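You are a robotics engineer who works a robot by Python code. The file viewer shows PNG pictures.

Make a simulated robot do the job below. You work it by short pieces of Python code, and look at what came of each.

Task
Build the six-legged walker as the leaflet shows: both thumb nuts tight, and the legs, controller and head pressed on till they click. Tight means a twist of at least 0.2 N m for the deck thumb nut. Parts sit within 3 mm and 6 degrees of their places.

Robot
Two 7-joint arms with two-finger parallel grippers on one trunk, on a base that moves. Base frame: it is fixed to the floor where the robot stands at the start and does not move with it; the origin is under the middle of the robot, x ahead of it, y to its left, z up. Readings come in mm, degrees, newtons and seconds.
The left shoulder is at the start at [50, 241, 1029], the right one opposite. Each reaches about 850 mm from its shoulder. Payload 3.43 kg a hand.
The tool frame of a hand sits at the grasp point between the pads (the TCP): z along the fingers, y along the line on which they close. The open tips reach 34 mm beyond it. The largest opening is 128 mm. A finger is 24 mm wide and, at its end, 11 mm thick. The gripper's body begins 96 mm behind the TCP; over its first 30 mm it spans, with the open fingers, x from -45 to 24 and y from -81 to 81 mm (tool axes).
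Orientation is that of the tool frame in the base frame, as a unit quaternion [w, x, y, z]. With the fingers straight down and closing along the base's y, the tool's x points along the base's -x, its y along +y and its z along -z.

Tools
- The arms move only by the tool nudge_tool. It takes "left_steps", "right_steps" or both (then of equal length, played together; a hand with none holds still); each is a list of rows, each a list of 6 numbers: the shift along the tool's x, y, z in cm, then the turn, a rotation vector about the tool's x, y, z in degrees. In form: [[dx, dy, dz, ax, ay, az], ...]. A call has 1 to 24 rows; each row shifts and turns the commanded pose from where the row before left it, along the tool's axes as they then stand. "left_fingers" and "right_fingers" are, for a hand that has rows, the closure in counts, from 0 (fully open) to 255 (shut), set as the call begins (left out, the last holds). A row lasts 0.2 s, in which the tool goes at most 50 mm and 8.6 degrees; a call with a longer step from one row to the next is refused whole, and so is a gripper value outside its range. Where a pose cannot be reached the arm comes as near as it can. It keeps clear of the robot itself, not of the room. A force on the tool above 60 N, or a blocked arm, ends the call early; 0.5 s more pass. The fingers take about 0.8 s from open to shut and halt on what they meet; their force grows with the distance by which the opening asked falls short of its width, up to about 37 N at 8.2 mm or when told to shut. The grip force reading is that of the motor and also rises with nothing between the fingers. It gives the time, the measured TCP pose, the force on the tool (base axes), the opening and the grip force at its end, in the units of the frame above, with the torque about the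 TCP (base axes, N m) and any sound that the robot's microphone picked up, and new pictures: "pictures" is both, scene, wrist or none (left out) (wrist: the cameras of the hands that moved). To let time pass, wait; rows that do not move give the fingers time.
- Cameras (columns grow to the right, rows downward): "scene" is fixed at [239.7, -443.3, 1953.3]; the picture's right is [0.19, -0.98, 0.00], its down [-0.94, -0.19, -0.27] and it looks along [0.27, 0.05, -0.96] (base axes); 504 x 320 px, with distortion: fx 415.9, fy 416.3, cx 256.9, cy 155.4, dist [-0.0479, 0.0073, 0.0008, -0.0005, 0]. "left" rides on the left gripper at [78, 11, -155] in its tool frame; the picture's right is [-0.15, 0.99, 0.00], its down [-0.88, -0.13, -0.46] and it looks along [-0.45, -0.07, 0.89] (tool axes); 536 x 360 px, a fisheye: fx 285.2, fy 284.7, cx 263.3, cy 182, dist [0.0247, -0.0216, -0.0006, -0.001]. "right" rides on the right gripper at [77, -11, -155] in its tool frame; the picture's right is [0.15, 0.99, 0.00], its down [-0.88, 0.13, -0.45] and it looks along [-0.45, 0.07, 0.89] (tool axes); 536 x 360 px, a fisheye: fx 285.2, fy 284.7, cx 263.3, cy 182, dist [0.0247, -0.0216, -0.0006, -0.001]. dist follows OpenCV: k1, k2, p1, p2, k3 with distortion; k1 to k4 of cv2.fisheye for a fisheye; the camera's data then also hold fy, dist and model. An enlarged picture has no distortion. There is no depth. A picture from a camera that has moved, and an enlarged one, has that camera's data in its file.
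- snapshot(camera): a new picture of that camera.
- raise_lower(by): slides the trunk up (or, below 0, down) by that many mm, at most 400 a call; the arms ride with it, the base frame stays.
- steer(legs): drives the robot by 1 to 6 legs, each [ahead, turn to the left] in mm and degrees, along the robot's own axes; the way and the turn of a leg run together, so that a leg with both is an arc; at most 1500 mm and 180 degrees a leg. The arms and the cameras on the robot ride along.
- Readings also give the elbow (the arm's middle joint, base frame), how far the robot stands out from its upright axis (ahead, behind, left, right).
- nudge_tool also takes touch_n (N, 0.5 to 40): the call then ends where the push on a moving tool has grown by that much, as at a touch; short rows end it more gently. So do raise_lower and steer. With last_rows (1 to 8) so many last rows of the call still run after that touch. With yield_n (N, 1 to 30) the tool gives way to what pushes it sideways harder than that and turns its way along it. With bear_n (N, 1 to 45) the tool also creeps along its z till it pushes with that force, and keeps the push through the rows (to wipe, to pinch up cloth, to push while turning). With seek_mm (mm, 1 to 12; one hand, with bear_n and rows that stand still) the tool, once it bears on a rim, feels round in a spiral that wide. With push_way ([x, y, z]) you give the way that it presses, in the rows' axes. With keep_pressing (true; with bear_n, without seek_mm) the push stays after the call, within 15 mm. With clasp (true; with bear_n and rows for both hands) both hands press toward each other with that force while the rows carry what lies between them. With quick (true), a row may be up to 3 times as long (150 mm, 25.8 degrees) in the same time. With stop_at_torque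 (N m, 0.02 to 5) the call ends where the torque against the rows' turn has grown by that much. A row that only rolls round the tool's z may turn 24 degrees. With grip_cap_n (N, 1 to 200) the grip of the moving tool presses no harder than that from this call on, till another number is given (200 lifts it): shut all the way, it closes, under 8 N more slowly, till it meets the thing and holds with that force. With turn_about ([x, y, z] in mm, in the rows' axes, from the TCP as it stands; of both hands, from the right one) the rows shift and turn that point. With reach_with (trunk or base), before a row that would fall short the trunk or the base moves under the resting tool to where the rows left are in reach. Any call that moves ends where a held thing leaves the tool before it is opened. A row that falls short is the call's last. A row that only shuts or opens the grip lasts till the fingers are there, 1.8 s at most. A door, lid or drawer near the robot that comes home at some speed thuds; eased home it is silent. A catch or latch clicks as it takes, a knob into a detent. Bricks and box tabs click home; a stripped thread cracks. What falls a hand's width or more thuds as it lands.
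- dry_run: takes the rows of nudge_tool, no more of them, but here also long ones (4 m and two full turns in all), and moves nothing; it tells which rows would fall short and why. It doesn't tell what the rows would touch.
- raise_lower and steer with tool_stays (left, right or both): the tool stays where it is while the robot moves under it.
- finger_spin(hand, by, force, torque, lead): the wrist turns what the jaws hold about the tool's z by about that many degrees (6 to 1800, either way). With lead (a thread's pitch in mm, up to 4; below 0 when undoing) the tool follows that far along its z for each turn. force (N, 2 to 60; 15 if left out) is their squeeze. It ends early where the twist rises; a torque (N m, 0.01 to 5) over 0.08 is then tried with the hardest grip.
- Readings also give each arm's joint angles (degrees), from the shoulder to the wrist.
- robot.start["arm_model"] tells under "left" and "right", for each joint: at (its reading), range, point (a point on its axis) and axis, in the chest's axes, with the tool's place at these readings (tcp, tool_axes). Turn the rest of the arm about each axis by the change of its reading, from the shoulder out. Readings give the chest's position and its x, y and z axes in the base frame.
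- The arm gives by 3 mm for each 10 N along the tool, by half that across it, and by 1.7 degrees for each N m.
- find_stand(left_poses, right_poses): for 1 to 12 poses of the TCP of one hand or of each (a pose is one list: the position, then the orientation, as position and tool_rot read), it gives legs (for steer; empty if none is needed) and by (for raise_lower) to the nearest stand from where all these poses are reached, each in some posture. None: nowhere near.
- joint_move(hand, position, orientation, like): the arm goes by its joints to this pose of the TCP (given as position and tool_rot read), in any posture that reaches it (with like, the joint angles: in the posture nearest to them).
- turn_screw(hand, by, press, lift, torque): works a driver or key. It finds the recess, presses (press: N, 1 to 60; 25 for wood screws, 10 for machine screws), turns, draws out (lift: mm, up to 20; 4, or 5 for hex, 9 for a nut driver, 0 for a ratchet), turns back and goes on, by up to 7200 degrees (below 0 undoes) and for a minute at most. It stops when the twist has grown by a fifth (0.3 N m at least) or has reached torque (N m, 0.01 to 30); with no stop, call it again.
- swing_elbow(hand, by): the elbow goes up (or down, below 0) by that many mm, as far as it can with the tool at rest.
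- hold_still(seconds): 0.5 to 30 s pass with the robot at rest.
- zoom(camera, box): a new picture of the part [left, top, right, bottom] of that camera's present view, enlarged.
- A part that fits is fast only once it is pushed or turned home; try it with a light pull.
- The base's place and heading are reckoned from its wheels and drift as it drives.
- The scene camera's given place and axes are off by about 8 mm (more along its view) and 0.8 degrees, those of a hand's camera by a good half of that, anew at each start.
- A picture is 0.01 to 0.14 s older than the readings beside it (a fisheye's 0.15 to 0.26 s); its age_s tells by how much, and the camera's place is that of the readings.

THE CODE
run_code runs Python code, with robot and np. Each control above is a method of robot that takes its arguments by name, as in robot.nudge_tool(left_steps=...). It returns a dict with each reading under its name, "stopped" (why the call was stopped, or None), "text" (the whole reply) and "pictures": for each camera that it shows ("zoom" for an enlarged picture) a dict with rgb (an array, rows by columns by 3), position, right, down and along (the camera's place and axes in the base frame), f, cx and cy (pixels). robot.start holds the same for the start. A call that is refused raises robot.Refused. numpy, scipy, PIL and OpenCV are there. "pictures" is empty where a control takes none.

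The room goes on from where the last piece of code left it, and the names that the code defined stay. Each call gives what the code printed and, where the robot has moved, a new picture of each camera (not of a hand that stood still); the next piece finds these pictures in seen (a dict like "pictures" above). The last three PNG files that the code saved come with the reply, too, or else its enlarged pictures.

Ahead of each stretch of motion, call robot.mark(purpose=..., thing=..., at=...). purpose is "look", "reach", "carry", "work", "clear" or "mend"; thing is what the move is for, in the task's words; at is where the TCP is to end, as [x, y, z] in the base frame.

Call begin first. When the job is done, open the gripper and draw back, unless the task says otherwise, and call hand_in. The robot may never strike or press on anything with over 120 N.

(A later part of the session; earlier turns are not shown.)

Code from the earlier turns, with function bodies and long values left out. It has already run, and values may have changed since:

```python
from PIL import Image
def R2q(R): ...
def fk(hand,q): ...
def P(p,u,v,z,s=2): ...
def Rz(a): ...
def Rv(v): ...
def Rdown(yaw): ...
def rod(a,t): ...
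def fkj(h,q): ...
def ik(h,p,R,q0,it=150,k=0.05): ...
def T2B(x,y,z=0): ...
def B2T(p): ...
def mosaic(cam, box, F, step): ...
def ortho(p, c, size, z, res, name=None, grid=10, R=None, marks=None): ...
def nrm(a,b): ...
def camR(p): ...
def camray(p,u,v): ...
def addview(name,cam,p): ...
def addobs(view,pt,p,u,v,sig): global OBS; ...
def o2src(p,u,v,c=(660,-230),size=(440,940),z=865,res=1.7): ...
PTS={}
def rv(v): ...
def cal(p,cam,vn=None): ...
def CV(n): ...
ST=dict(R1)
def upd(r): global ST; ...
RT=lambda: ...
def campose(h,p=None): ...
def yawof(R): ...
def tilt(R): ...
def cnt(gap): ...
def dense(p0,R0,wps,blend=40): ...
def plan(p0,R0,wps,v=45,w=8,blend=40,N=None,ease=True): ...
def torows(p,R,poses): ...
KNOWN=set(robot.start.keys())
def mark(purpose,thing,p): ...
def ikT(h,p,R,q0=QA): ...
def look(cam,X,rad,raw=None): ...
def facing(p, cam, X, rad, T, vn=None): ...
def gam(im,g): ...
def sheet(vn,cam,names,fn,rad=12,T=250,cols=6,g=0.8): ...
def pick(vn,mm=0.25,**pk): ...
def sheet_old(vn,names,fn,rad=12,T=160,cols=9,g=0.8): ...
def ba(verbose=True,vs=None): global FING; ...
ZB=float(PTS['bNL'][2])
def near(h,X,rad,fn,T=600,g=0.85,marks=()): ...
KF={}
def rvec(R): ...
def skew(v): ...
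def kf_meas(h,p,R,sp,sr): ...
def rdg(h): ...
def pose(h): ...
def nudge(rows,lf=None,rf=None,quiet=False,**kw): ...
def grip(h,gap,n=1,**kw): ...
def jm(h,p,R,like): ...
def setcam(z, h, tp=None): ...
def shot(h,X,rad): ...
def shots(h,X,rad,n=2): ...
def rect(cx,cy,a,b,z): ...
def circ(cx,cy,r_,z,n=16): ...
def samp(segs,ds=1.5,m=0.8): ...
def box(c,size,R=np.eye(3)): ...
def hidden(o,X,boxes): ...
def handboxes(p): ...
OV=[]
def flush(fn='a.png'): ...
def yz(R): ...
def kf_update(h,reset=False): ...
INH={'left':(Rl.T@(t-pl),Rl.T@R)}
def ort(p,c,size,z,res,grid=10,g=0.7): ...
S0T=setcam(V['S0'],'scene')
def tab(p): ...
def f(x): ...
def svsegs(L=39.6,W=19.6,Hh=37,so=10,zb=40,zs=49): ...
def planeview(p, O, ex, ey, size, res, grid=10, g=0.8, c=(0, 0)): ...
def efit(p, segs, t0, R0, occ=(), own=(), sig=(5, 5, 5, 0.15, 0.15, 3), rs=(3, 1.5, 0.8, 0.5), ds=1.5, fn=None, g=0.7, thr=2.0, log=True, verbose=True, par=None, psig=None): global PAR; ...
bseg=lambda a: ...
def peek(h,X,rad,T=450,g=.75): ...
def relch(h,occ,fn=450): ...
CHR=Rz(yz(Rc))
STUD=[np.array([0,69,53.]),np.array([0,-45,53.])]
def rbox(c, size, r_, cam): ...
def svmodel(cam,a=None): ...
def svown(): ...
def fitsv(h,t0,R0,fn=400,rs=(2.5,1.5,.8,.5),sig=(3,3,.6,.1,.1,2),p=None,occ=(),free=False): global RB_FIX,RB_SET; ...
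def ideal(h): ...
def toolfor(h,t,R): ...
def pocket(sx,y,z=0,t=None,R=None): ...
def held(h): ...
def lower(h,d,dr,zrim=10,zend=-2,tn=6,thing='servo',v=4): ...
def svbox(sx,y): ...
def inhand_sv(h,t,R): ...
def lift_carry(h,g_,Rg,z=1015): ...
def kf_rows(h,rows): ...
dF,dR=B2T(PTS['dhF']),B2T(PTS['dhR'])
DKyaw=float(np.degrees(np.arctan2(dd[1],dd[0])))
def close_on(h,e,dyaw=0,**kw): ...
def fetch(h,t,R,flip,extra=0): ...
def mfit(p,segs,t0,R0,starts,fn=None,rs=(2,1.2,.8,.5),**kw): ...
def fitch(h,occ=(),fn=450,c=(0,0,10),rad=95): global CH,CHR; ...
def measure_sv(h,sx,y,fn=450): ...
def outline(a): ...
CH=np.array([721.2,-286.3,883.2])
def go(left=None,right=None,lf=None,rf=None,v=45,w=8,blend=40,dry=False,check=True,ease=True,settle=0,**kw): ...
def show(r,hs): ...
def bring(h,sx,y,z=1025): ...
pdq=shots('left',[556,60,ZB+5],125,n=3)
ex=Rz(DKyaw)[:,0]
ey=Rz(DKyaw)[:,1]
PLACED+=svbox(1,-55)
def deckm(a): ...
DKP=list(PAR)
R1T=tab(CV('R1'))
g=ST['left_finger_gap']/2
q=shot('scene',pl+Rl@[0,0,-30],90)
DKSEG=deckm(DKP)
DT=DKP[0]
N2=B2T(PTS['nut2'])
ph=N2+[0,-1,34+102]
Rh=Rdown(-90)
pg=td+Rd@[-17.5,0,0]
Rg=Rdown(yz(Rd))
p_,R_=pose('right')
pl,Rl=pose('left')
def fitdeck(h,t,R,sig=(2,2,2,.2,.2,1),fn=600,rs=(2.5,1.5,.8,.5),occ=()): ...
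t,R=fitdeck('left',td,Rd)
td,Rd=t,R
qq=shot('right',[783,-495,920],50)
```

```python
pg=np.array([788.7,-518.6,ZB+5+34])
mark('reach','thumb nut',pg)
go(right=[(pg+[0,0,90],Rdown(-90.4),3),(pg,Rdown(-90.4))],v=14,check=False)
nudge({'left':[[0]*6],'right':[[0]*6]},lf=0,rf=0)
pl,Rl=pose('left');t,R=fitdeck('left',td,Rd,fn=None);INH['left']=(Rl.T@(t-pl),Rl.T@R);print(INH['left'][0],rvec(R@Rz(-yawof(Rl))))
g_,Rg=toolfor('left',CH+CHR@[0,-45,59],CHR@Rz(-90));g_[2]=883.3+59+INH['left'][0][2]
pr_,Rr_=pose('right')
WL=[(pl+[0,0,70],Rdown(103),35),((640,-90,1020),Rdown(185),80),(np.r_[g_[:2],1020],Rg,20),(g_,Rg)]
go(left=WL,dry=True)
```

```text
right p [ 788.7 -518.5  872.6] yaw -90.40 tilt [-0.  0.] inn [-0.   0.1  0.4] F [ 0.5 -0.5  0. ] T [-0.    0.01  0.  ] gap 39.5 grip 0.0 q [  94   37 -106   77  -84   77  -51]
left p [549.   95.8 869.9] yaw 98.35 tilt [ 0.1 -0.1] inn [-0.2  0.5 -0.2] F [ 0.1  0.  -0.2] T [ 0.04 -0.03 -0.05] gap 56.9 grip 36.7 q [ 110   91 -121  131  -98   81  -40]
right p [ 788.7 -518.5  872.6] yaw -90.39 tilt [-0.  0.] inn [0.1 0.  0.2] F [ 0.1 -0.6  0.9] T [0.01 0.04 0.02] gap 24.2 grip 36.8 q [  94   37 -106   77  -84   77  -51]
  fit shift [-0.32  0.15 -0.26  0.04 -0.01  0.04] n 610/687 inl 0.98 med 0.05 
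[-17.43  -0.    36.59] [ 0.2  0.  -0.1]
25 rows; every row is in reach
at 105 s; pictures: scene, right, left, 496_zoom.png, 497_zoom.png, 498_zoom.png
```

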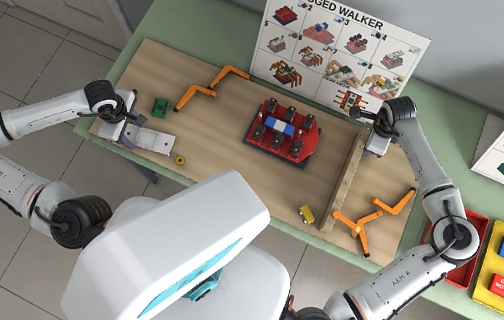

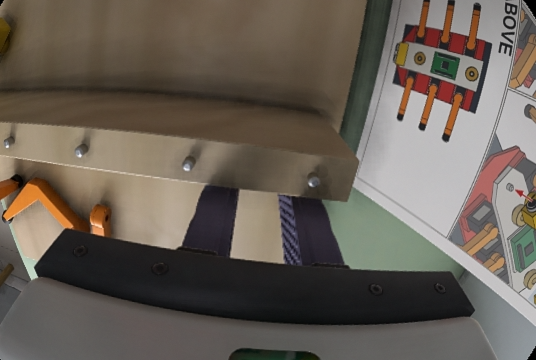

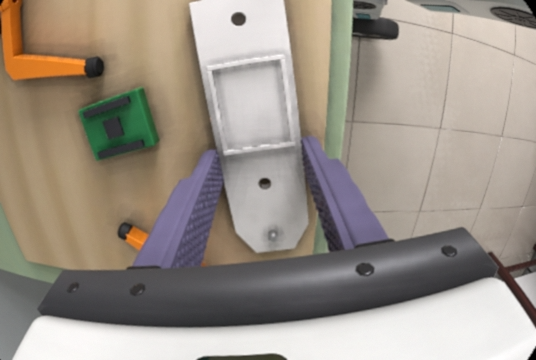

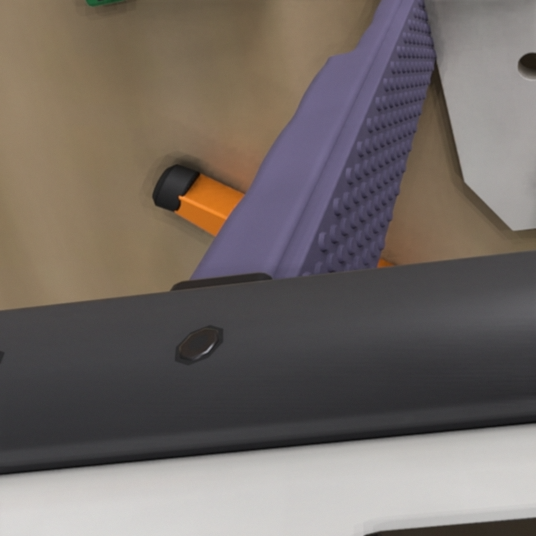

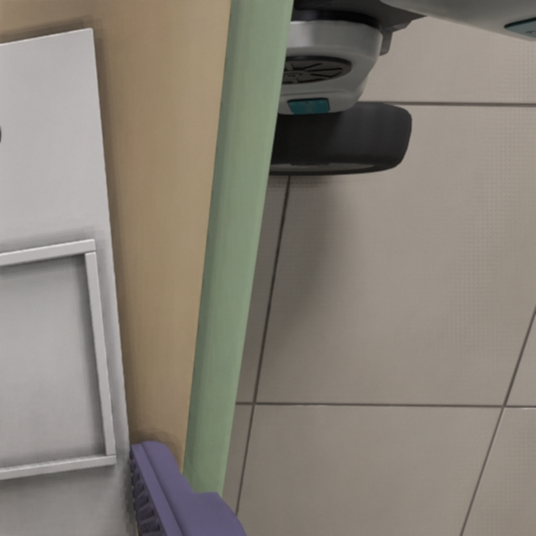

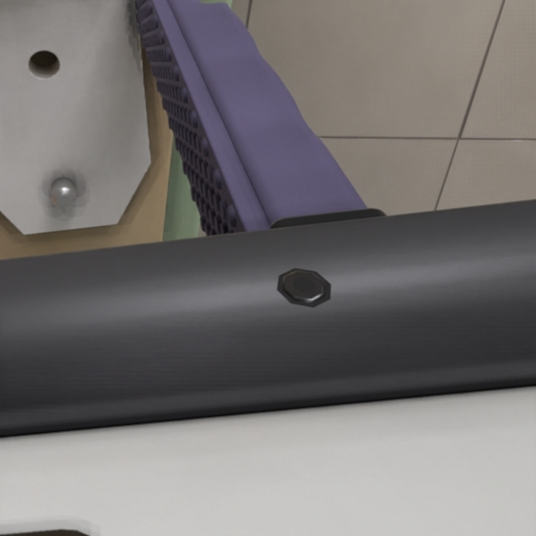

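```python
def flush(fn='a.png'):
    if not OV: OV.append(np.zeros((8,8,3),np.uint8))
    Hh=max(o.shape[0] for o in OV);Image.fromarray(np.hstack([np.pad(o,((0,Hh-o.shape[0]),(0,4),(0,0))) for o in OV])).save(fn);OV.clear()
mark('carry','deck',g_)
go(left=WL,right=[(pr_+[0,-4,20],Rr_,5),(pr_+[0,-10,105],Rr_,10),(np.array([745,-545,1010.]),Rdown(10))],settle=3)
pl,Rl=pose('left');t,R=held('left')
t,R=fitdeck('left',t,R,sig=(1,1,1,1,1,.5),fn=500);INH['left']=(Rl.T@(t-pl),Rl.T@R);print(INH['left'][0],rvec(R@Rz(-yawof(Rl))))
dbox=lambda t,R:box(t+R@[-34,0,4],(196,60,10),R)
tc,Rc=fitch('left',[dbox(t,R)],600,rad=105)
print(tc,rvec(Rc));print('holes off studs',[Rc.T@(t+R@[a,0,0]-tc)-[0,b,0] for a,b in((0,-45),(-114,69))])
peek('left',t+R@[-114,0,7],12,300);peek('left',t+R@[0,0,7],12,300);flush()
```

```text
left p [ 720.8 -315.6  979.1] yaw -90.25 tilt [0.  0.1] inn [-0.6  0.4 -0.7] F [ 0.7 -0.1 -1.3] T [ 0.01 -0.01  0.01] gap 56.9 grip 36.0 q [ 115   -1 -116   73  -58   75  154]
right p [ 745.1 -544.9 1010.4] yaw 10.00 tilt [ 0.1 -0. ] inn [ 1.3 -0.9  0.9] F [1.  0.2 0.3] T [-0.   -0.03 -0.02] gap 24.2 grip 36.6 q [ 106   46  -98   88  -79   94 -149]
  fit shift [-0.09 -0.18  0.22  0.23 -0.4  -0.02] n 609/687 inl 0.98 med 0.07 
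[-17.61  -0.1   36.37] [ 0.06 -0.46 -0.13]
  fit shift [ 0.03  0.16 -0.18 -0.01  0.08  0.06] n 288/1699 inl 0.80 med 0.10 
[ 721.57 -285.97  881.6 ] [-0.01  0.08 -0.07]
holes off studs [array([-0.97, -2.21, 61.11]), array([-0.36, -2.21, 61.24])]
at 111 s; pictures: scene, right, left, a.png
```

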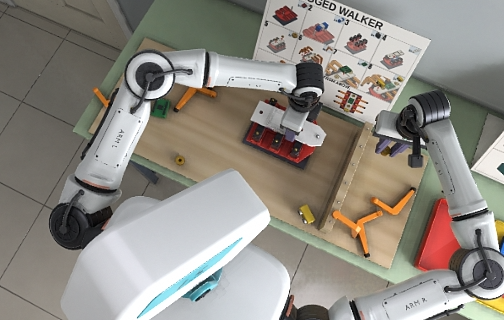

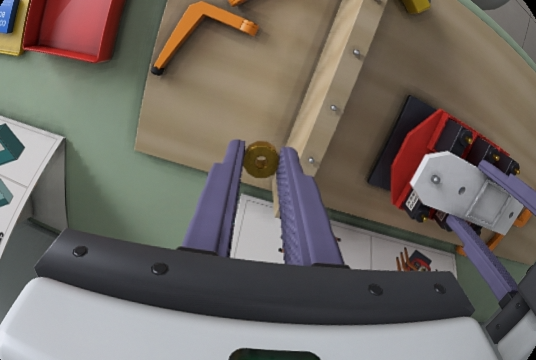

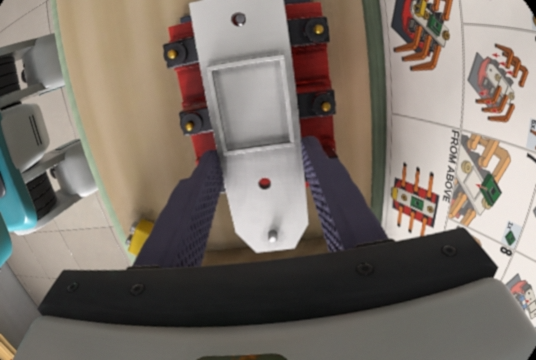

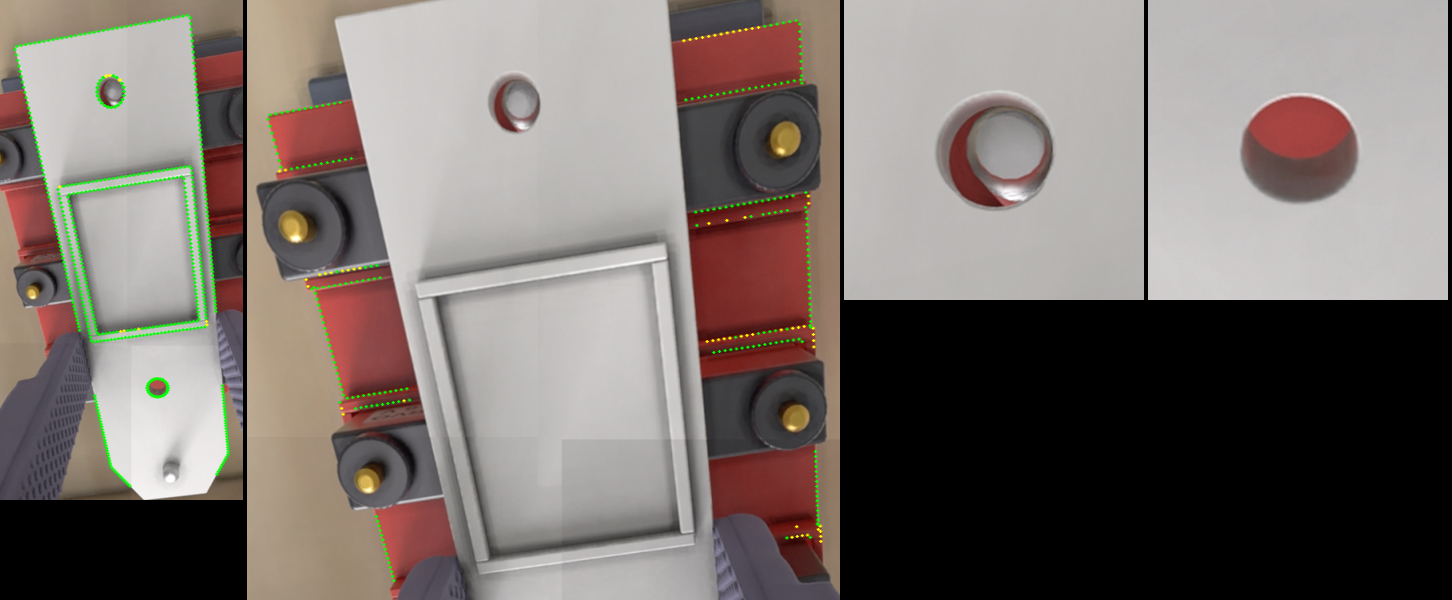

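```python
pl,Rl=pose('left');Rn=rv([0,0,0.3])@Rl;c=pl+[0.85,2.2,0]
mark('carry','deck',c-[0,0,25])
P1=plan(pl,Rl,[(c-[0,0,3.5],Rn)],2.5,4,ease=False);P2=plan(*P1[-1],[(c-[0,0,29],Rn)],3.5,4,ease=False)
r=nudge({'left':torows(pl,Rl,P1+P2)},touch_n=5)
pl,Rl=pose('left');t,R=held('left')
t,R=fitdeck('left',t,R,sig=(1,1,1,1,1,.5),fn=None);INH['left']=(Rl.T@(t-pl),Rl.T@R);print(INH['left'][0],rvec(R@Rz(-yawof(Rl))))
tc,Rc=fitch('left',[dbox(t,R)],500,rad=105)
print(tc,rvec(Rc));print('holes off studs',[Rc.T@(t+R@[a,0,0]-tc)-[0,b,0] for a,b in((0,-45),(-114,69))])
peek('right',CH+[0,-30,40],80,600);flush()
```

```text
left p [ 720.9 -313.1  962.6] yaw -89.95 tilt [0.  0.1] inn [-0.7  0.4 12.4] F [-0.6 -0.8 -0.7] T [-0.03  0.04 -0.01] gap 56.9 grip 37.0 q [ 113   -1 -117   73  -59   73  155]
  t 113.2 stopped stopped in row 8 (left hand): the force on the tool changed by as much as was asked; the commanded pose now lies on the row's line, as far along as the tool got []
  fit shift [ 0.01  0.01  0.12 -0.1  -0.19  0.  ] n 609/687 inl 0.94 med 0.07 
[-17.6   -0.09  36.25] [-0.04 -0.63 -0.12]
  fit shift [ 0.07  0.08 -0.17 -0.02  0.14  0.05] n 285/1699 inl 0.88 med 0.07 
[ 720.21 -285.57  880.45] [-0.02  0.14 -0.23]
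holes off studs [array([ 0.69, -0.03, 45.82]), array([ 0.36, -0.03, 45.78])]
at 113 s; pictures: scene, left, a.png
```

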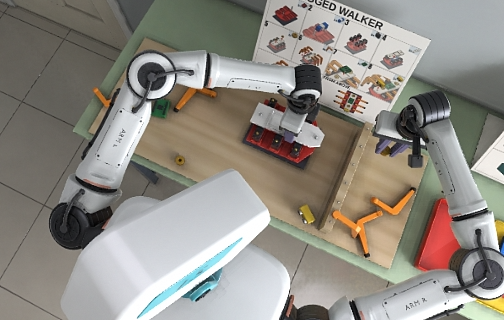

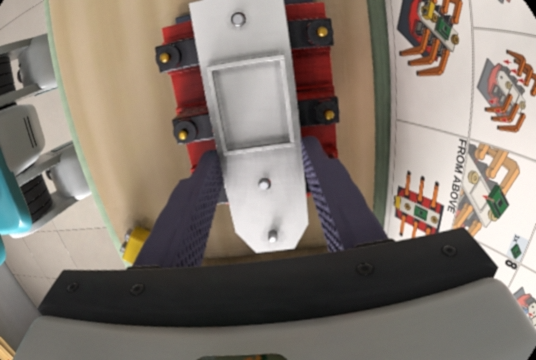

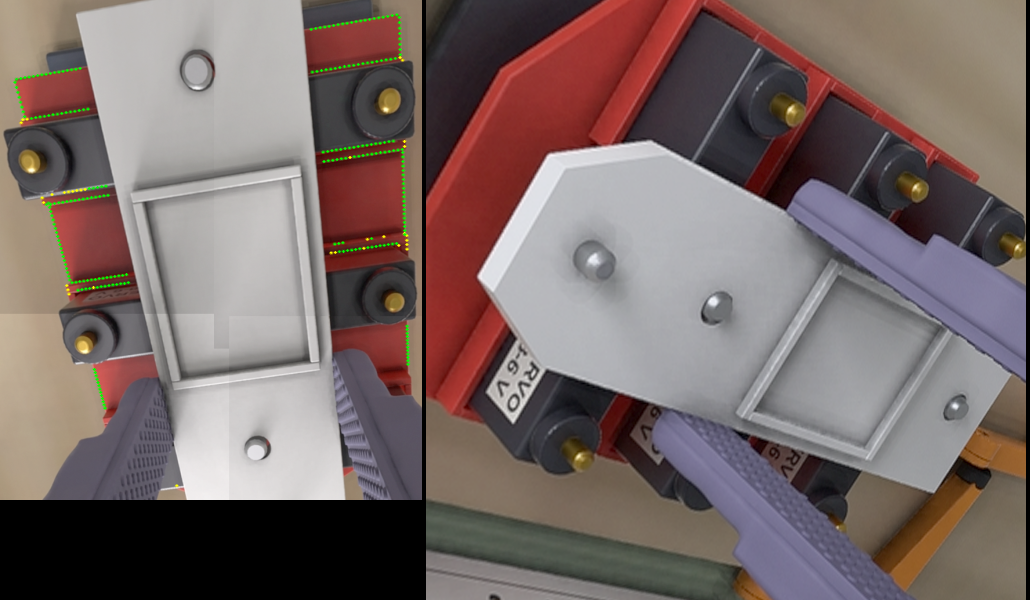

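```python
pl,Rl=pose('left');Rn=rv([0,0,-0.15])@Rl;c=pl+[-0.55,0,0]
mark('carry','deck',c-[0,0,10])
P1=plan(pl,Rl,[(c,Rn)],2.5,4,ease=False);P2=plan(*P1[-1],[(c-[0,0,14],Rn)],2.5,4,ease=False)
r=nudge({'left':torows(pl,Rl,P1+P2)},touch_n=7)
pl,Rl=pose('left');t,R=held('left')
t,R=fitdeck('left',t,R,sig=(1,1,1,1,1,.5),fn=None);INH['left']=(Rl.T@(t-pl),Rl.T@R);print(INH['left'][0],rvec(R@Rz(-yawof(Rl))))
tc,Rc=fitch('left',[dbox(t,R)],None,rad=105)
print(tc,rvec(Rc));print('holes off studs',[Rc.T@(t+R@[a,0,0]-tc)-[0,b,0] for a,b in((0,-45),(-114,69))])
peek('right',CH+[0,-30,40],80,600);flush()
```

```text
left p [ 721.1 -312.4  957.5] yaw -89.97 tilt [-0.1  0.3] inn [0.8 0.6 9. ] F [ 0.3 -0.3 -0.3] T [-0.05  0.03 -0.01] gap 56.9 grip 36.7 q [ 113   -1 -117   73  -59   73  155]
  t 115.0 stopped stopped in row 6 (left hand): the force on the tool changed by as much as was asked; the commanded pose now lies on the row's line, as far along as the tool got []
  fit shift [ 0.03  0.02  0.07 -0.02 -0.13  0.01] n 597/687 inl 0.92 med 0.08 
[-17.58  -0.06  36.18] [ 0.09 -0.65 -0.12]
  fit shift [-0.1   0.    0.05  0.01  0.33  0.  ] n 354/1699 inl 0.90 med 0.10 
[ 720.5  -285.42  882.68] [ 0.01  0.33 -0.29]
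holes off studs [array([ 0.49,  0.6 , 38.6 ]), array([ 0.07,  0.6 , 38.76])]
at 115 s; pictures: scene, left, a.png
```

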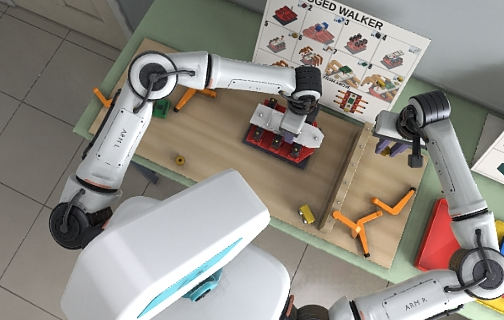

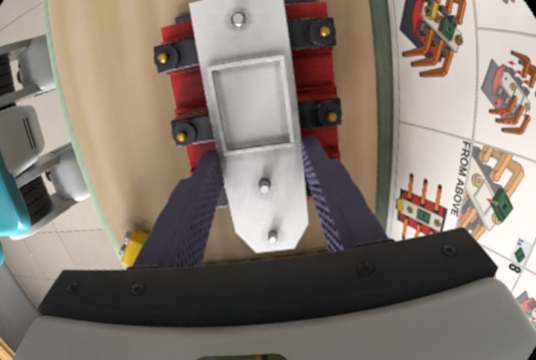

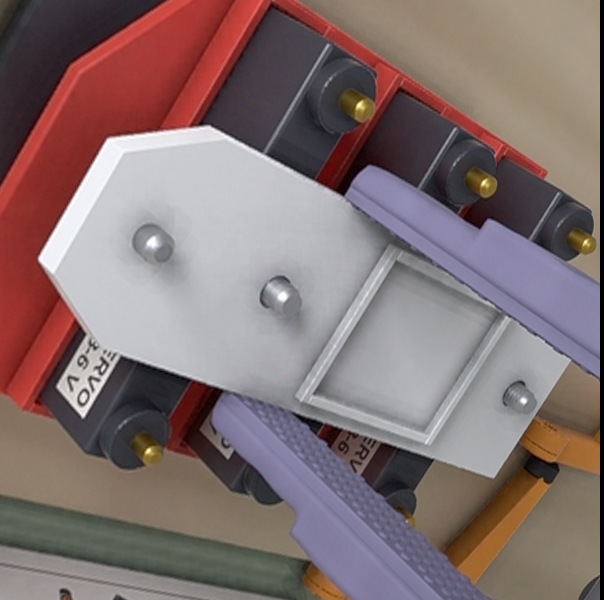

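```python
CH=np.array([721.0,-286,883.2])
mark('clear','deck',pl);grip('left',68,quiet=True)
t,R=fitdeck('left',t,R,sig=(1,1,2,1,1,.5),fn=None);tc,Rc=fitch('left',[dbox(t,R)],None,rad=105)
print('deck after release',[Rc.T@(t+R@[a,0,0]-tc)-[0,b,0] for a,b in((0,-45),(-114,69))])
DZ=float((Rc.T@(t+R@[-57,0,DT]-tc))[2]);print('deck top',DZ)
N1=B2T(PTS['nut1']);N1[2]=ZB
ph=N1+[0,0,34+5+35];Rh=Rdown(240);pl,Rl=pose('left')
mark('reach','thumb nut',ph)
go(left=[(pl+[0,0,55],Rl,20),(ph+[20,-10,70],Rh,40),(ph,Rh)],lf=42,settle=2)
pr_,Rr_=pose('right')
q=shot('right',pr_+Rr_@[0,0,24],24)
OV.append(planeview(q,pr_+Rr_@[0,0,24],Rr_[:,1],Rr_[:,0],(44,44),13,grid=5,g=.6))
q=shot('left',N1+[0,0,10],24);OV.append(gam(q['rgb'],.7));OV.append(ort(q,N1,(44,44),ZB+15,11,5));flush()
```

```text
fit shift [ 0.34 -0.9   0.21 -0.06 -0.06 -0.04] n 637/687 inl 0.93 med 0.07 
  fit shift [-0.06  0.    0.07 -0.01  0.36  0.  ] n 364/1699 inl 0.87 med 0.11 
deck after release [array([ 0.2 ,  0.63, 38.62]), array([-0.02,  0.63, 38.71])]
deck top 45.902870129674625
left p [537.9 -56.5 906.4] yaw -119.99 tilt [-0.   0.1] inn [ 1.6  1.5 -1.2] F [ 0.2 -0.1 -0.2] T [-0.03  0.05  0.01] gap 42.1 grip 0.1 q [ 117   58 -124  140  -89   72  139]
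at 119 s; pictures: scene, left, a.png
```

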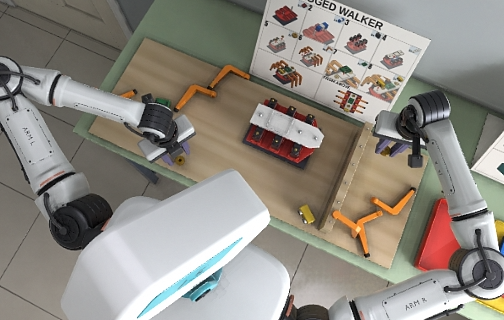

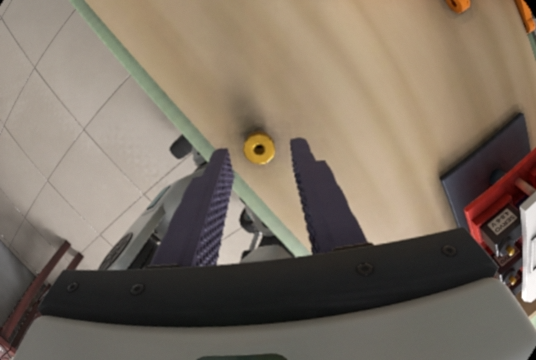

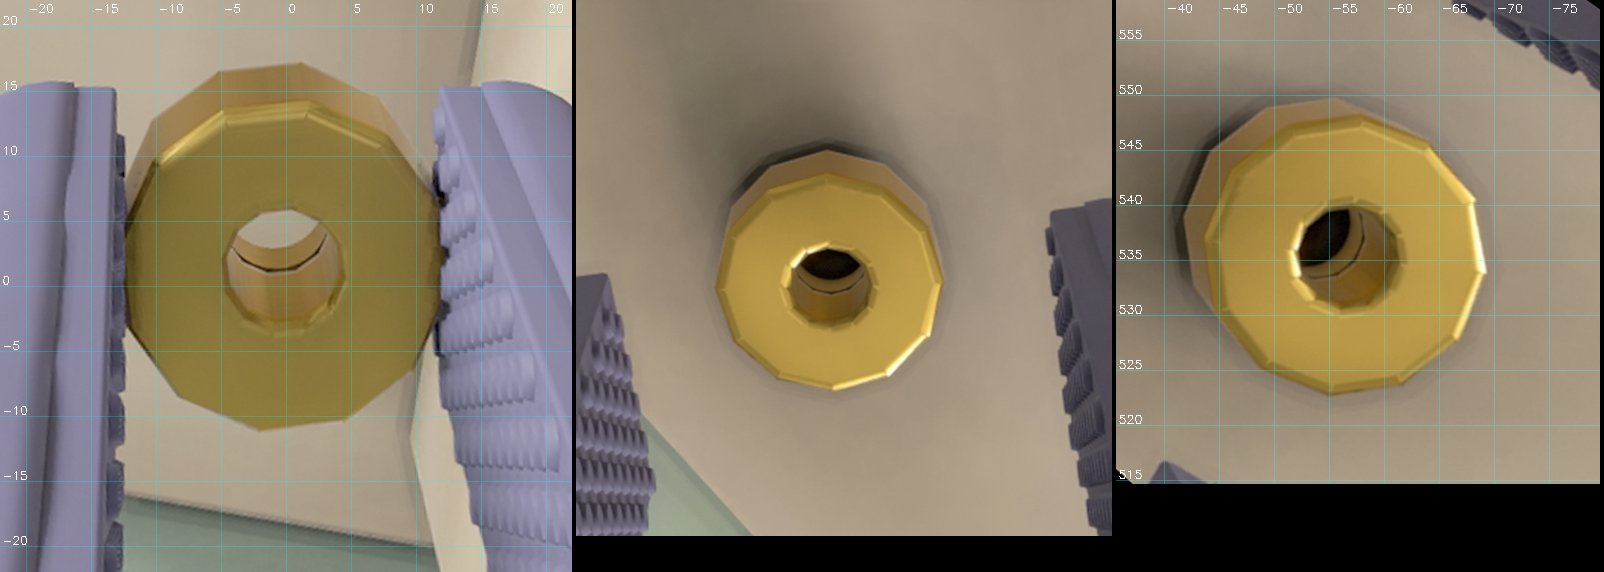

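```python
PLACED+=[box((0,-11,DZ-3.5),(58,194,7))]
NUT={'right':np.array([1.3,-0.2,39.])}
Rg=Rdown(30);g_=CH+CHR@STUD[1]+[0,0,7]-Rg@NUT['right']
pg=np.array([535.5,-56.5,ZB+5+34]);Rh=Rdown(247.4)
mark('carry','thumb nut',g_)
go(right=[(np.r_[g_[:2],1012],Rg,18),(g_,Rg)],left=[(pg+[0,0,20],Rh,5),(pg,Rh)],v=35,settle=3)
def deckpose(): return CH+CHR@[0,-45,DZ-DT],CHR@Rz(-90)
def nutm(a): 
    c=[(a[0]*np.cos(np.radians(15+30*i)),a[0]*np.sin(np.radians(15+30*i)),15) for i in range(13)]
    return [(c[i],c[i+1]) for i in range(12) if c[i][0]+c[i+1][0]>0]+circ(0,0,a[1],15,12)
def fitnut(h,t,R,zs=.3,fn=300):
    # frame: +x away from the camera
    q=shot(h,t+[0,0,12],22)
    return efit(q,nutm([12.7,4.6]),t,R,sig=(2,2,zs,.1,.1,5),rs=(1.5,1,.6,.4),ds=.6,fn=fn,g=.6)
pl,Rl=pose('left');t,R=fitnut('left',np.r_[pg[:2],ZB],Rz(247.4));print('nut in left',Rl.T@(t-pl),yz(R)-yawof(Rl))
pr_,Rr_=pose('right');t,R=fitnut('right',pr_+Rr_@NUT['right'],Rz(yawof(Rr_)+5));print('nut in right',Rr_.T@(t-pr_),yz(R)-yawof(Rr_))
tn=t
tdk,Rdk=fitdeck('right',*deckpose(),sig=(3,3,3,.3,.3,1),fn=500,occ=[box(t+[0,0,8],(27,27,16))]+[box(CH+CHR@[0,s[1],48],(9,9,12)) for s in STUD])
tc,Rc=fitch('right',[box(t+[0,0,8],(27,27,16))],600);print(tc,rvec(Rc),'deck',Rc.T@(tdk-tc),rvec(Rc.T@Rdk),'nut off stud',Rc.T@(tn-tc)-STUD[1]);flush()
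```

```text
left p [535.4 -56.4 873.1] yaw -112.66 tilt [ 0.1 -0.1] inn [-0.4  0.2  1.6] F [-0.2 -0.   0.2] T [0.01 0.01 0.02] gap 42.1 grip 0.2 q [ 108   58 -124  140  -98   71  148]
right p [ 721.8 -330.4  981.8] yaw 30.01 tilt [-0.  0.] inn [-0.1  0.2 -0.1] F [-0.   0.5 -0.2] T [-0.02 -0.    0.02] gap 24.2 grip 36.6 q [ 101   19  -96   86  -79   89 -144]
  fit shift [ 0.66  0.15 -0.02  0.   -0.    1.61] n 69/69 inl 0.83 med 0.07 
nut in left [ 0.4   0.66 39.77] 1.6706277175790234
  fit shift [-0.12 -0.1  -0.    0.   -0.    1.45] n 63/69 inl 0.92 med 0.04 
nut in right [ 1.46 -0.23 39.  ] 6.4479486055790325
  fit shift [-0.49 -0.09  1.6  -0.26  0.02  0.  ] n 354/687 inl 0.81 med 0.12 
  fit shift [ 0.03 -0.19  0.45 -0.04 -0.3  -0.  ] n 442/1699 inl 0.80 med 0.13 
[ 721.12 -287.18  885.04] [-0.04 -0.3  -0.19] deck [ -0.38 -44.31  38.05] [ -0.43   0.07 -90.05] nut off stud [-0.01  0.87  4.74]
at 121 s; pictures: scene, right, left, a.png
```

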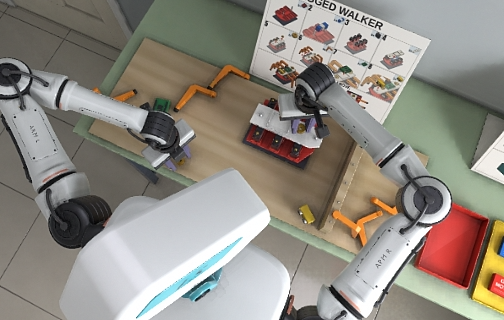

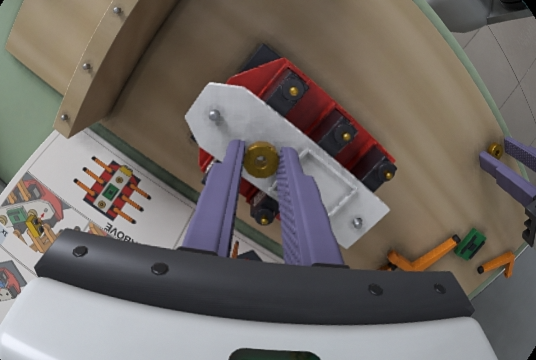

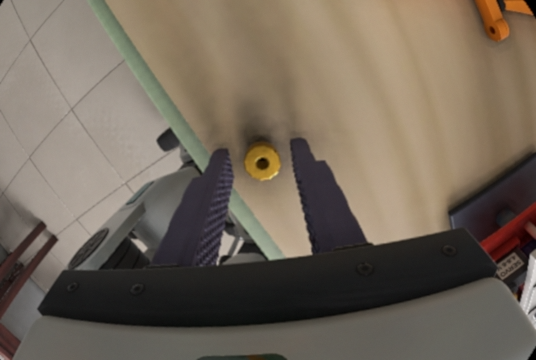

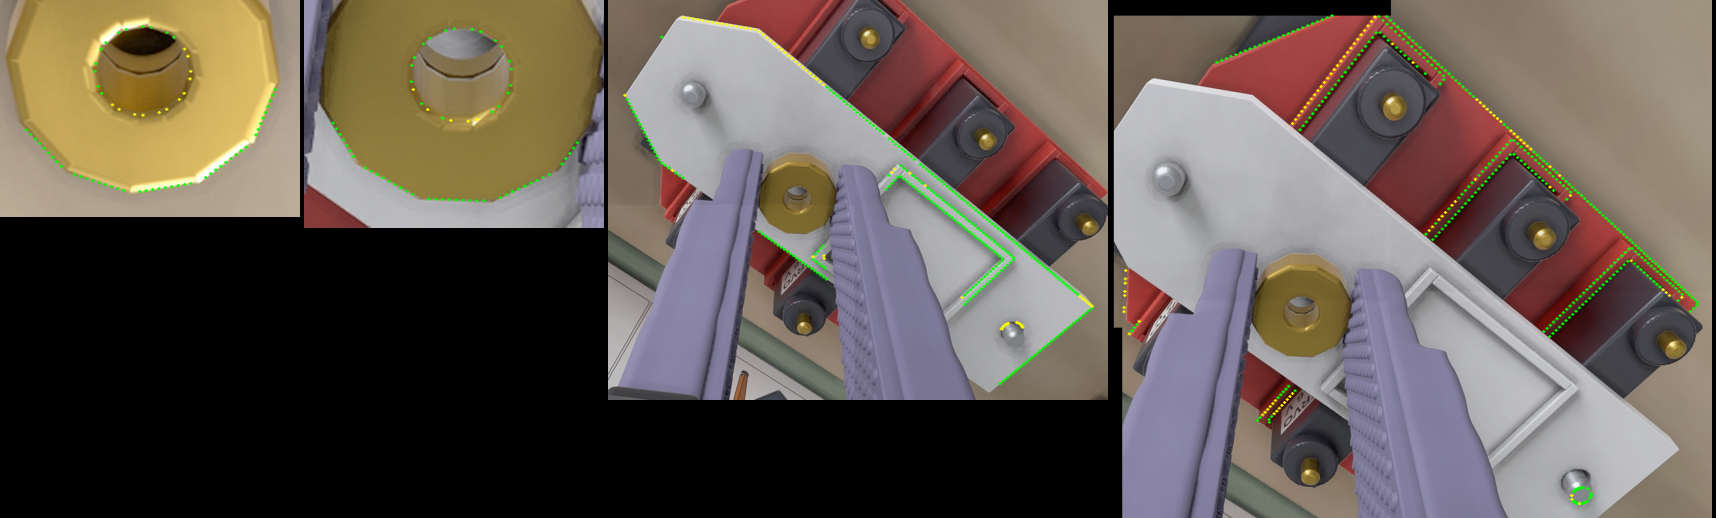

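```python
NUT['right']=np.array([1.46,-0.2,39.])
mark('reach','thumb nut',pl);nudge({'left':[[0.04,0.06,0.06,0,0,0]]},lf=0)
pr_,Rr_=pose('right');c=pr_+[0,-0.87,0]
mark('carry','thumb nut',c-[0,0,8])
P1=plan(pr_,Rr_,[(c-[0,0,1.5],Rr_)],2,4,ease=False);P2=plan(*P1[-1],[(c-[0,0,16],Rr_)],2,4,ease=False)
r=nudge({'right':torows(pr_,Rr_,P1+P2)},touch_n=4)
def nutstate(h,i,fn=None):
    p_,R_=pose(h);t=p_+R_@NUT[h]
    tc,Rc=fitch(h,[box(t+[0,0,8],(27,27,16))],fn);print('chassis',tc,rvec(Rc),'nut off stud',Rc.T@(t-tc)-STUD[i],'tool axis off',(Rc.T@(p_-tc)-STUD[i])[:2]);return tc,Rc
nutstate('right',1);peek('right',CH+STUD[1],25,400);flush()
```

```text
left p [536.  -56.7 872.4] yaw -112.68 tilt [ 0.1 -0.1] inn [-0.1 -1.2 -0.1] F [ 0.7  0.4 -0.6] T [ 0.01 -0.02 -0.01] gap 24.2 grip 36.6 q [ 108   58 -124  140  -98   71  148]
right p [ 722.5 -330.8  973.4] yaw 29.98 tilt [-0.1  0.1] inn [0.7 0.4 7.6] F [-2.3  1.   0.2] T [0.   0.03 0.03] gap 24.2 grip 36.8 q [ 101   19  -96   86  -80   88 -144]
  t 124.5 stopped stopped in row 6 (right hand): the force on the tool changed by as much as was asked; the commanded pose now lies on the row's line, as far along as the tool got []
  fit shift [ 0.03 -0.04  0.08 -0.1  -0.25 -0.03] n 442/1699 inl 0.88 med 0.11 
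chassis [ 721.69 -287.16  884.2 ] [-0.1  -0.25 -0.23] nut off stud [-0.03  0.4  -2.9 ] tool axis off [1.41 1.18]
at 124 s; pictures: scene, right, left, a.png
```

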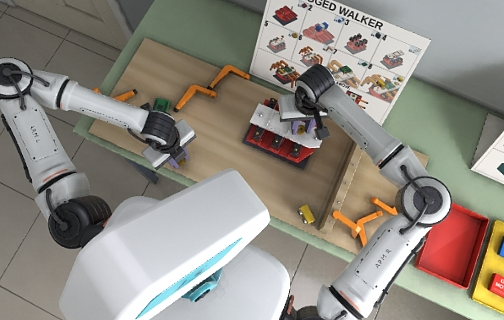

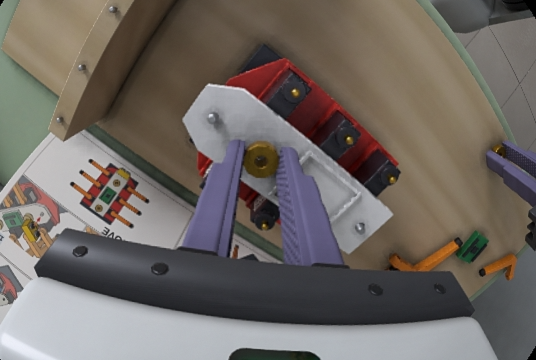

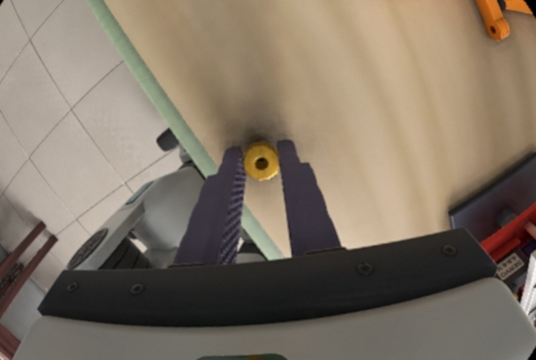

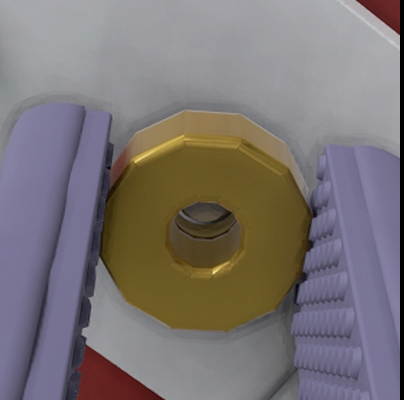

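```python
mark('work','thumb nut',pose('right')[0])
try:
    r=nudge({'right':[[0.02,0,0,0,0,10]]+[[0,0,0,0,0,20]]*13},bear_n=4,stop_at_torque=0.15,turn_about=[1.1,-0.1,39])
except robot.Refused as e:
    print('refused',e)
print(r['text'][-500:])
nutstate('right',1,500);peek('right',CH+STUD[1],25,400);flush()
```

```text
right p [ 722.2 -330.5  973. ] yaw 120.17 tilt [0.2 0.1] inn [-0.4  0.3 -0.4] F [-1.   3.2  2.6] T [0.06 0.01 0.01] gap 24.1 grip 37.2 q [ 111   17 -110   87  -69   78  124]
ue: [0.06, 0.0, 0.01]
right_finger_gap: 24.1
right_gripper_force: 37.2
right_joint angles: [110.6, 16.7, -110.0, 86.8, -69.1, 78.0, 123.7]
right_elbow: [414.4, -710.7, 1262.9]
right joints allow a turn about the tool's z of: [50.0, -300.0]
trunk travel left (down, up): [-335.0, 66.0]
robot x, y, heading: [166.4, -322.6, -14.6]
stands out: [551.0, 280.0, 562.0, 379.0]
chest position: [168.0, -322.4, 1163.8]
chest axes: [[0.9677, -0.2523, 0.0002], [0.2523, 0.9677, -0.0002], [-0.0002, 0.0003, 1.0]]
  fit shift [-0.04  0.07 -0.12 -0.06 -0.11 -0.06] n 414/1699 inl 0.80 med 0.08 
chassis [ 724.07 -285.81  882.92] [-0.06 -0.11 -1.51] nut off stud [ 0.42 -0.87 -1.99] tool axis off [-0.56  0.15]
at 128 s; pictures: scene, right, a.png
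```

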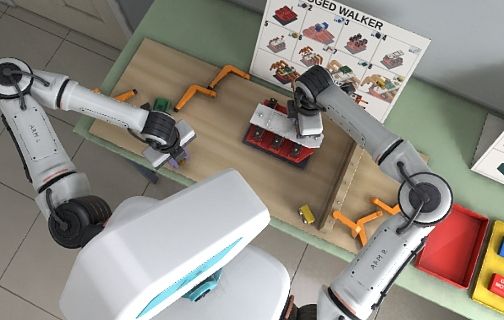

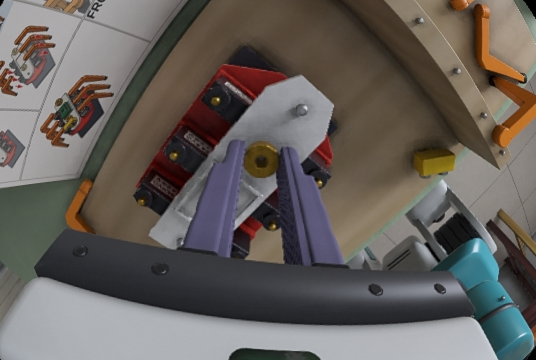

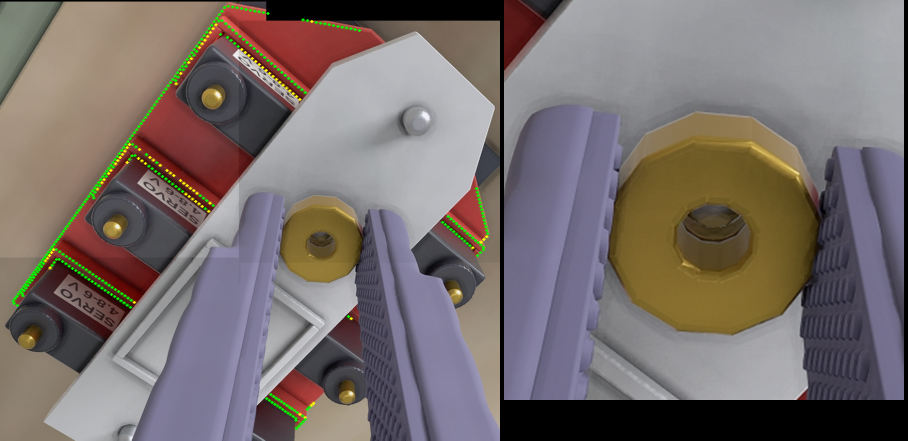

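```python
pr_,Rr_=pose('right')
t,R=fitnut('right',pr_+Rr_@NUT['right'],Rz(yawof(Rr_)+6.4),zs=1,fn=None);print('nut in right',Rr_.T@(t-pr_),yz(R)-yawof(Rr_))
tdk,Rdk=fitdeck('right',*deckpose(),sig=(3,3,3,.3,.3,1),fn=None,occ=[box(t+[0,0,8],(27,27,16))]+[box(CH+CHR@[0,s[1],48],(9,9,12)) for s in STUD]);print('nut on deck',Rdk.T@(t-tdk)-[0,0,DT])
mark('work','thumb nut',pr_)
r=nudge({'right':[[0,0,-0.07,0,0,0]]*5},touch_n=6)
nutstate('right',1);flush()
```

```text
fit shift [ 0.06 -0.19 -0.   -0.   -0.   -1.22] n 63/69 inl 0.90 med 0.04 
nut in right [ 1.66 -0.16 39.  ] 5.175385729463855
  fit shift [ 0.27 -0.04  0.64  0.14 -0.12  0.1 ] n 307/687 inl 0.94 med 0.06 
nut on deck [0.95 0.14 4.51]
right p [ 722.2 -330.5  976.5] yaw 120.17 tilt [0.2 0.1] inn [ 0.  -0.  -3.5] F [-1.2  1.9 -3.2] T [ 0.08 -0.09 -0.01] gap 24.1 grip 36.7 q [ 111   17 -110   87  -69   78  124]
  fit shift [ 0.11  0.04 -0.12 -0.01  0.06  0.14] n 321/1699 inl 0.77 med 0.15 
chassis [ 723.42 -286.87  883.56] [-0.01  0.06 -0.49] nut off stud [0.08 0.23 0.91] tool axis off [-1.    1.31]
at 129 s; pictures: scene, a.png
```

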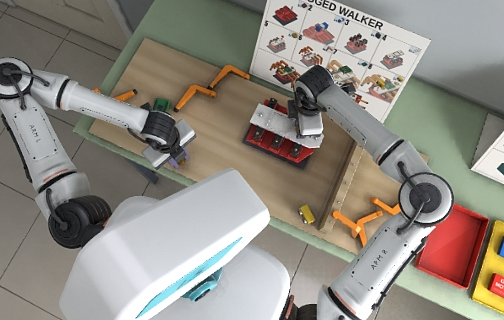

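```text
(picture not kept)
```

```python
tp=rdg('right');tp=(tp[0]+KF['right']['d'][:3]/2,tp[1]);cmd=pose('right')
KF['right'].update(p=tp[0],R=tp[1])
def deckocc(t): return [box(t+[0,0,8],(27,27,16))]+[box(CH+CHR@[0,s[1],48],(9,9,12)) for s in STUD]
t=tp[0]+tp[1]@[1.6,-.2,39]
tdk,Rdk=fitdeck('right',tdk,Rdk,sig=(3,3,3,.5,.5,2),fn=500,occ=deckocc(t),rs=(4,2.5,1.5,.8,.5));print(tdk,rvec(Rdk@Rz(90)),'nut on deck',Rdk.T@(t-tdk)-[0,0,DT],'tool',tp[0],cmd[0])
KF['right'].update(p=cmd[0],R=cmd[1])
q=shot('scene',CH+[0,0,30],110)
hb=handboxes({'tool':tp,'gap':24})+[box(tp[0]+tp[1]@[0,0,-200],(110,170,200),tp[1]),box(tp[0]+tp[1]@[70,-11,-160],(70,50,50),tp[1])]
t_,R_=efit(q,DKSEG,tdk,Rz(yz(Rdk)),occ=hb,sig=(3,3,.1,.05,.05,2),log=False,thr=1,fn=500);print(t_,yz(R_)+90);flush()
```

```text
fit shift [ 0.81 -0.79  1.83 -0.39  0.08  1.89] n 276/687 inl 0.86 med 0.13 
[ 723.96 -331.63  924.05] [-0.25 -0.04  0.48] nut on deck [ 0.17 -0.67  2.73] tool [ 722.18 -330.59  973.02] [ 722.15 -330.55  976.47]
  fit shift [-1.95  1.17 -0.    0.    0.   -0.15] n 316/687 inl 0.85 med 0.12 
[ 722.01 -330.46  924.05] 0.3281034999835839
at 129 s; pictures: a.png
```

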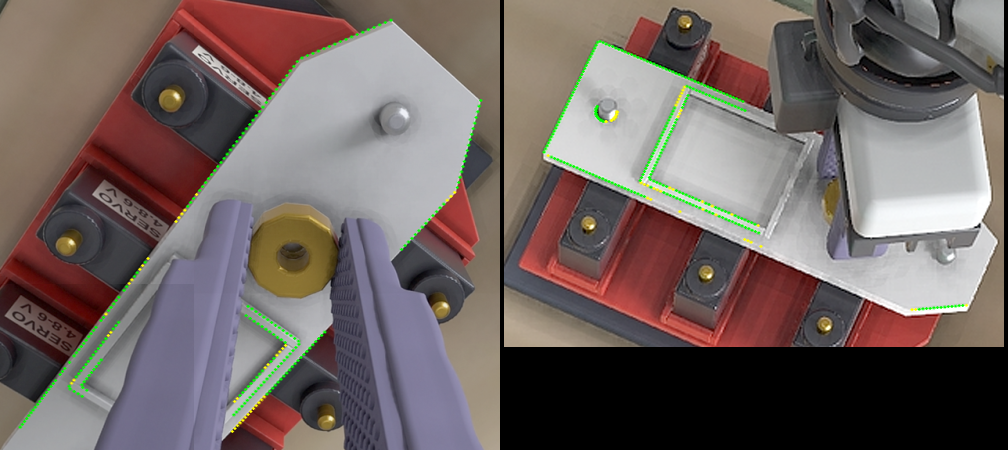

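```python
mark('work','thumb nut',pose('right')[0]-[0,0,6])
nudge({'right':[[0,0,0.33,0,0,0],[0]*6,[0.13,0,0,0,0,0],[0]*6]},rf=32)
r=upd(robot.finger_spin(hand='right',by=1800,force=15,torque=0.3,lead=1.25));kf_update('right',True);show(r,['right'])
pr_,Rr_=pose('right');CHR=Rz(0)
peek('right',CH+STUD[1],45,500);peek('scene',CH+[0,0,30],110,500);flush()
```

```text
right p [ 722.9 -332.1  972.3] yaw 120.16 tilt [0.2 0.2] inn [ 0.2 -0.8 -1.7] F [ 0.9 -0.3  0.4] T [ 0.02 -0.   -0.01] gap 32.1 grip 0.2 q [ 110   17 -110   87  -69   78  124]
right p [ 721.8 -331.1  968.2] yaw 89.25 tilt [0.7 0.2] inn [-1.1  0.9 -4. ] F [-0.5  0.1 -0.1] T [-0.01 -0.01  0.  ] gap 38.6 grip 0.1 q [ 92  19 -85  87 -89  96 159]
  t 197.4 stopped None ['fingers rolled: 1110.0', 'strokes: 7']
at 197 s; pictures: scene, right, a.png
```

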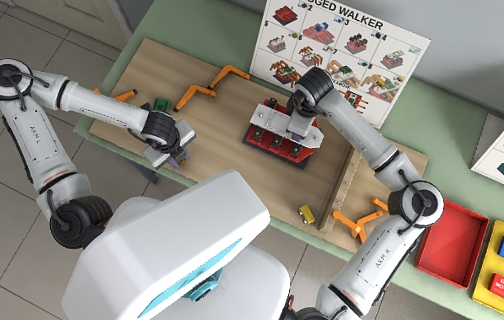

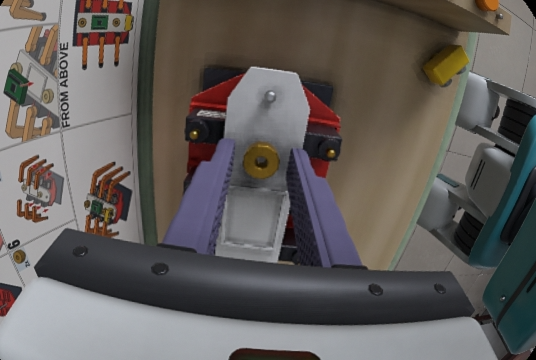

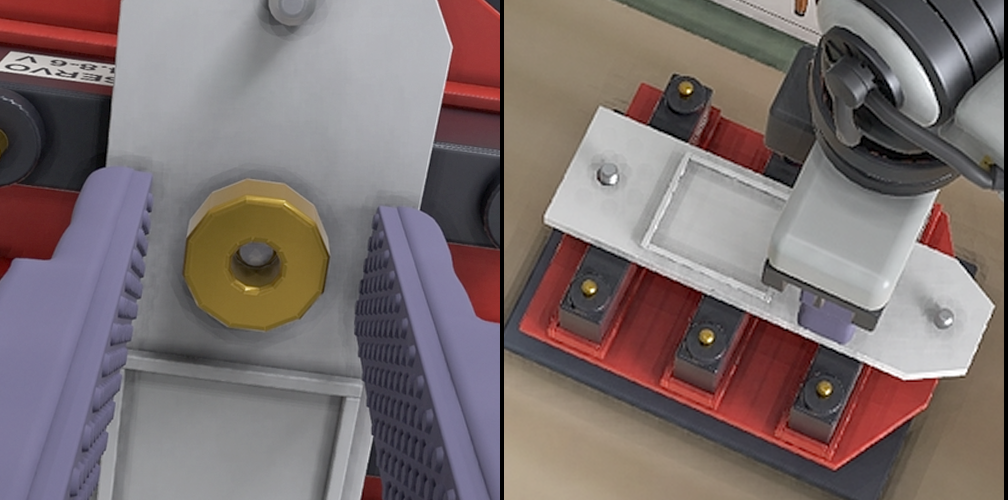

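```python
print('\n'.join(l for l in r['text'].split('\n') if l.split(':')[0] not in KNOWN))
pr_,Rr_=pose('right')
tdk,Rdk=fitdeck('right',*deckpose(),sig=(3,3,3,.5,.5,2),fn=400,occ=deckocc(pr_+Rr_@[0,0,39]),rs=(4,2.5,1.5,.8,.5));print(tdk,rvec(Rdk@Rz(90)))
q=shot('right',tdk+[0,0,DT+12],22)
best=None
for a in(-10,0,10):
    c=[(12.75*np.cos(np.radians(15+30*i)),12.75*np.sin(np.radians(15+30*i)),15) for i in range(13)]
    t,R=efit(q,[(c[i],c[i+1]) for i in range(12)]+circ(0,0,4.6,15,12),tdk+[0,0,DT],Rz(90+a),sig=(.4,.4,2,.1,.1,8),rs=(1.5,1,.6,.4),ds=.6,fn=250,g=.6);print('nut on deck',Rdk.T@(t-tdk)-[0,0,DT],yz(R))
flush()
```

```text
left_mean force: [-0.12, -0.13, 0.48]
right_mean force: [-0.04, -0.1, 0.18]
fingers rolled: 1110.0
strokes: 7
  fit shift [-0.99  0.18  0.34  0.18 -0.13  0.06] n 245/687 inl 0.92 med 0.06 
[ 722.42 -331.69  922.56] [ 0.18 -0.13  0.06]
  fit shift [ 0.   -0.19 -1.13  0.   -0.    3.49] n 131/132 inl 0.80 med 0.13 
nut on deck [ 0.17  0.01 -1.13] 83.4921365167146
  fit shift [ 0.04 -0.23 -1.13  0.    0.    0.8 ] n 132/132 inl 0.70 med 0.13 
nut on deck [ 0.21  0.06 -1.13] 90.7974594453456
  fit shift [-0.07 -0.19 -1.18  0.   -0.   -3.7 ] n 132/132 inl 0.86 med 0.10 
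nut on deck [ 0.17 -0.06 -1.18] 96.29795580257107
at 197 s; pictures: a.png
```

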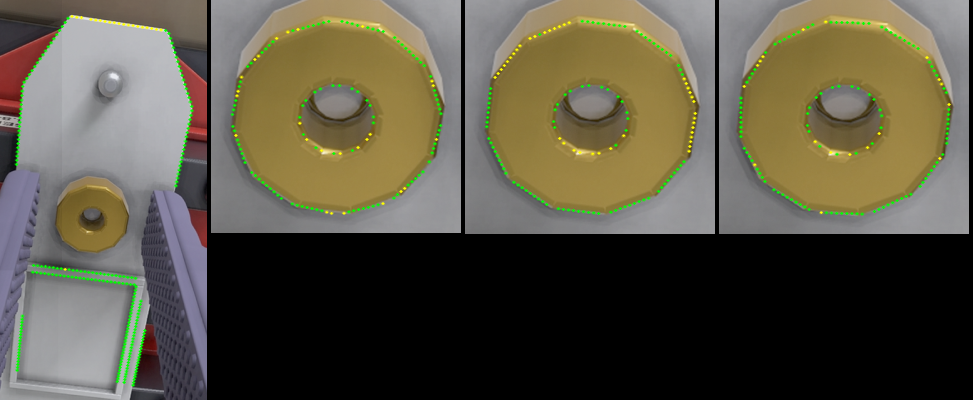

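```python
print(r['text'][-330:]);print([k for k in r if k not in KNOWN]);print(r['text'][:120]);flush()
```

```text
95.8, 158.6]
right_elbow: [422.6, -723.7, 1174.9]
trunk travel left (down, up): [-335.0, 66.0]
robot x, y, heading: [166.4, -322.6, -14.6]
stands out: [544.0, 280.0, 562.0, 385.0]
chest position: [168.9, -323.1, 1157.7]
chest axes: [[0.9677, -0.2522, 0.0], [0.2522, 0.9677, 0.0], [0.0, 0.0, 1.0]]
fingers rolled: 1110.0
strokes: 7
['left_mean force', 'right_mean force', 'fingers rolled', 'strokes']
clock: 197.4
left_position: [506.5, -186.4, 872.4]
left_tool_rot: [0.003, 0.894, 0.448, 0.0]
left_ft_force: [0.2, 0.7, 0
at 197 s; pictures: a.png
```

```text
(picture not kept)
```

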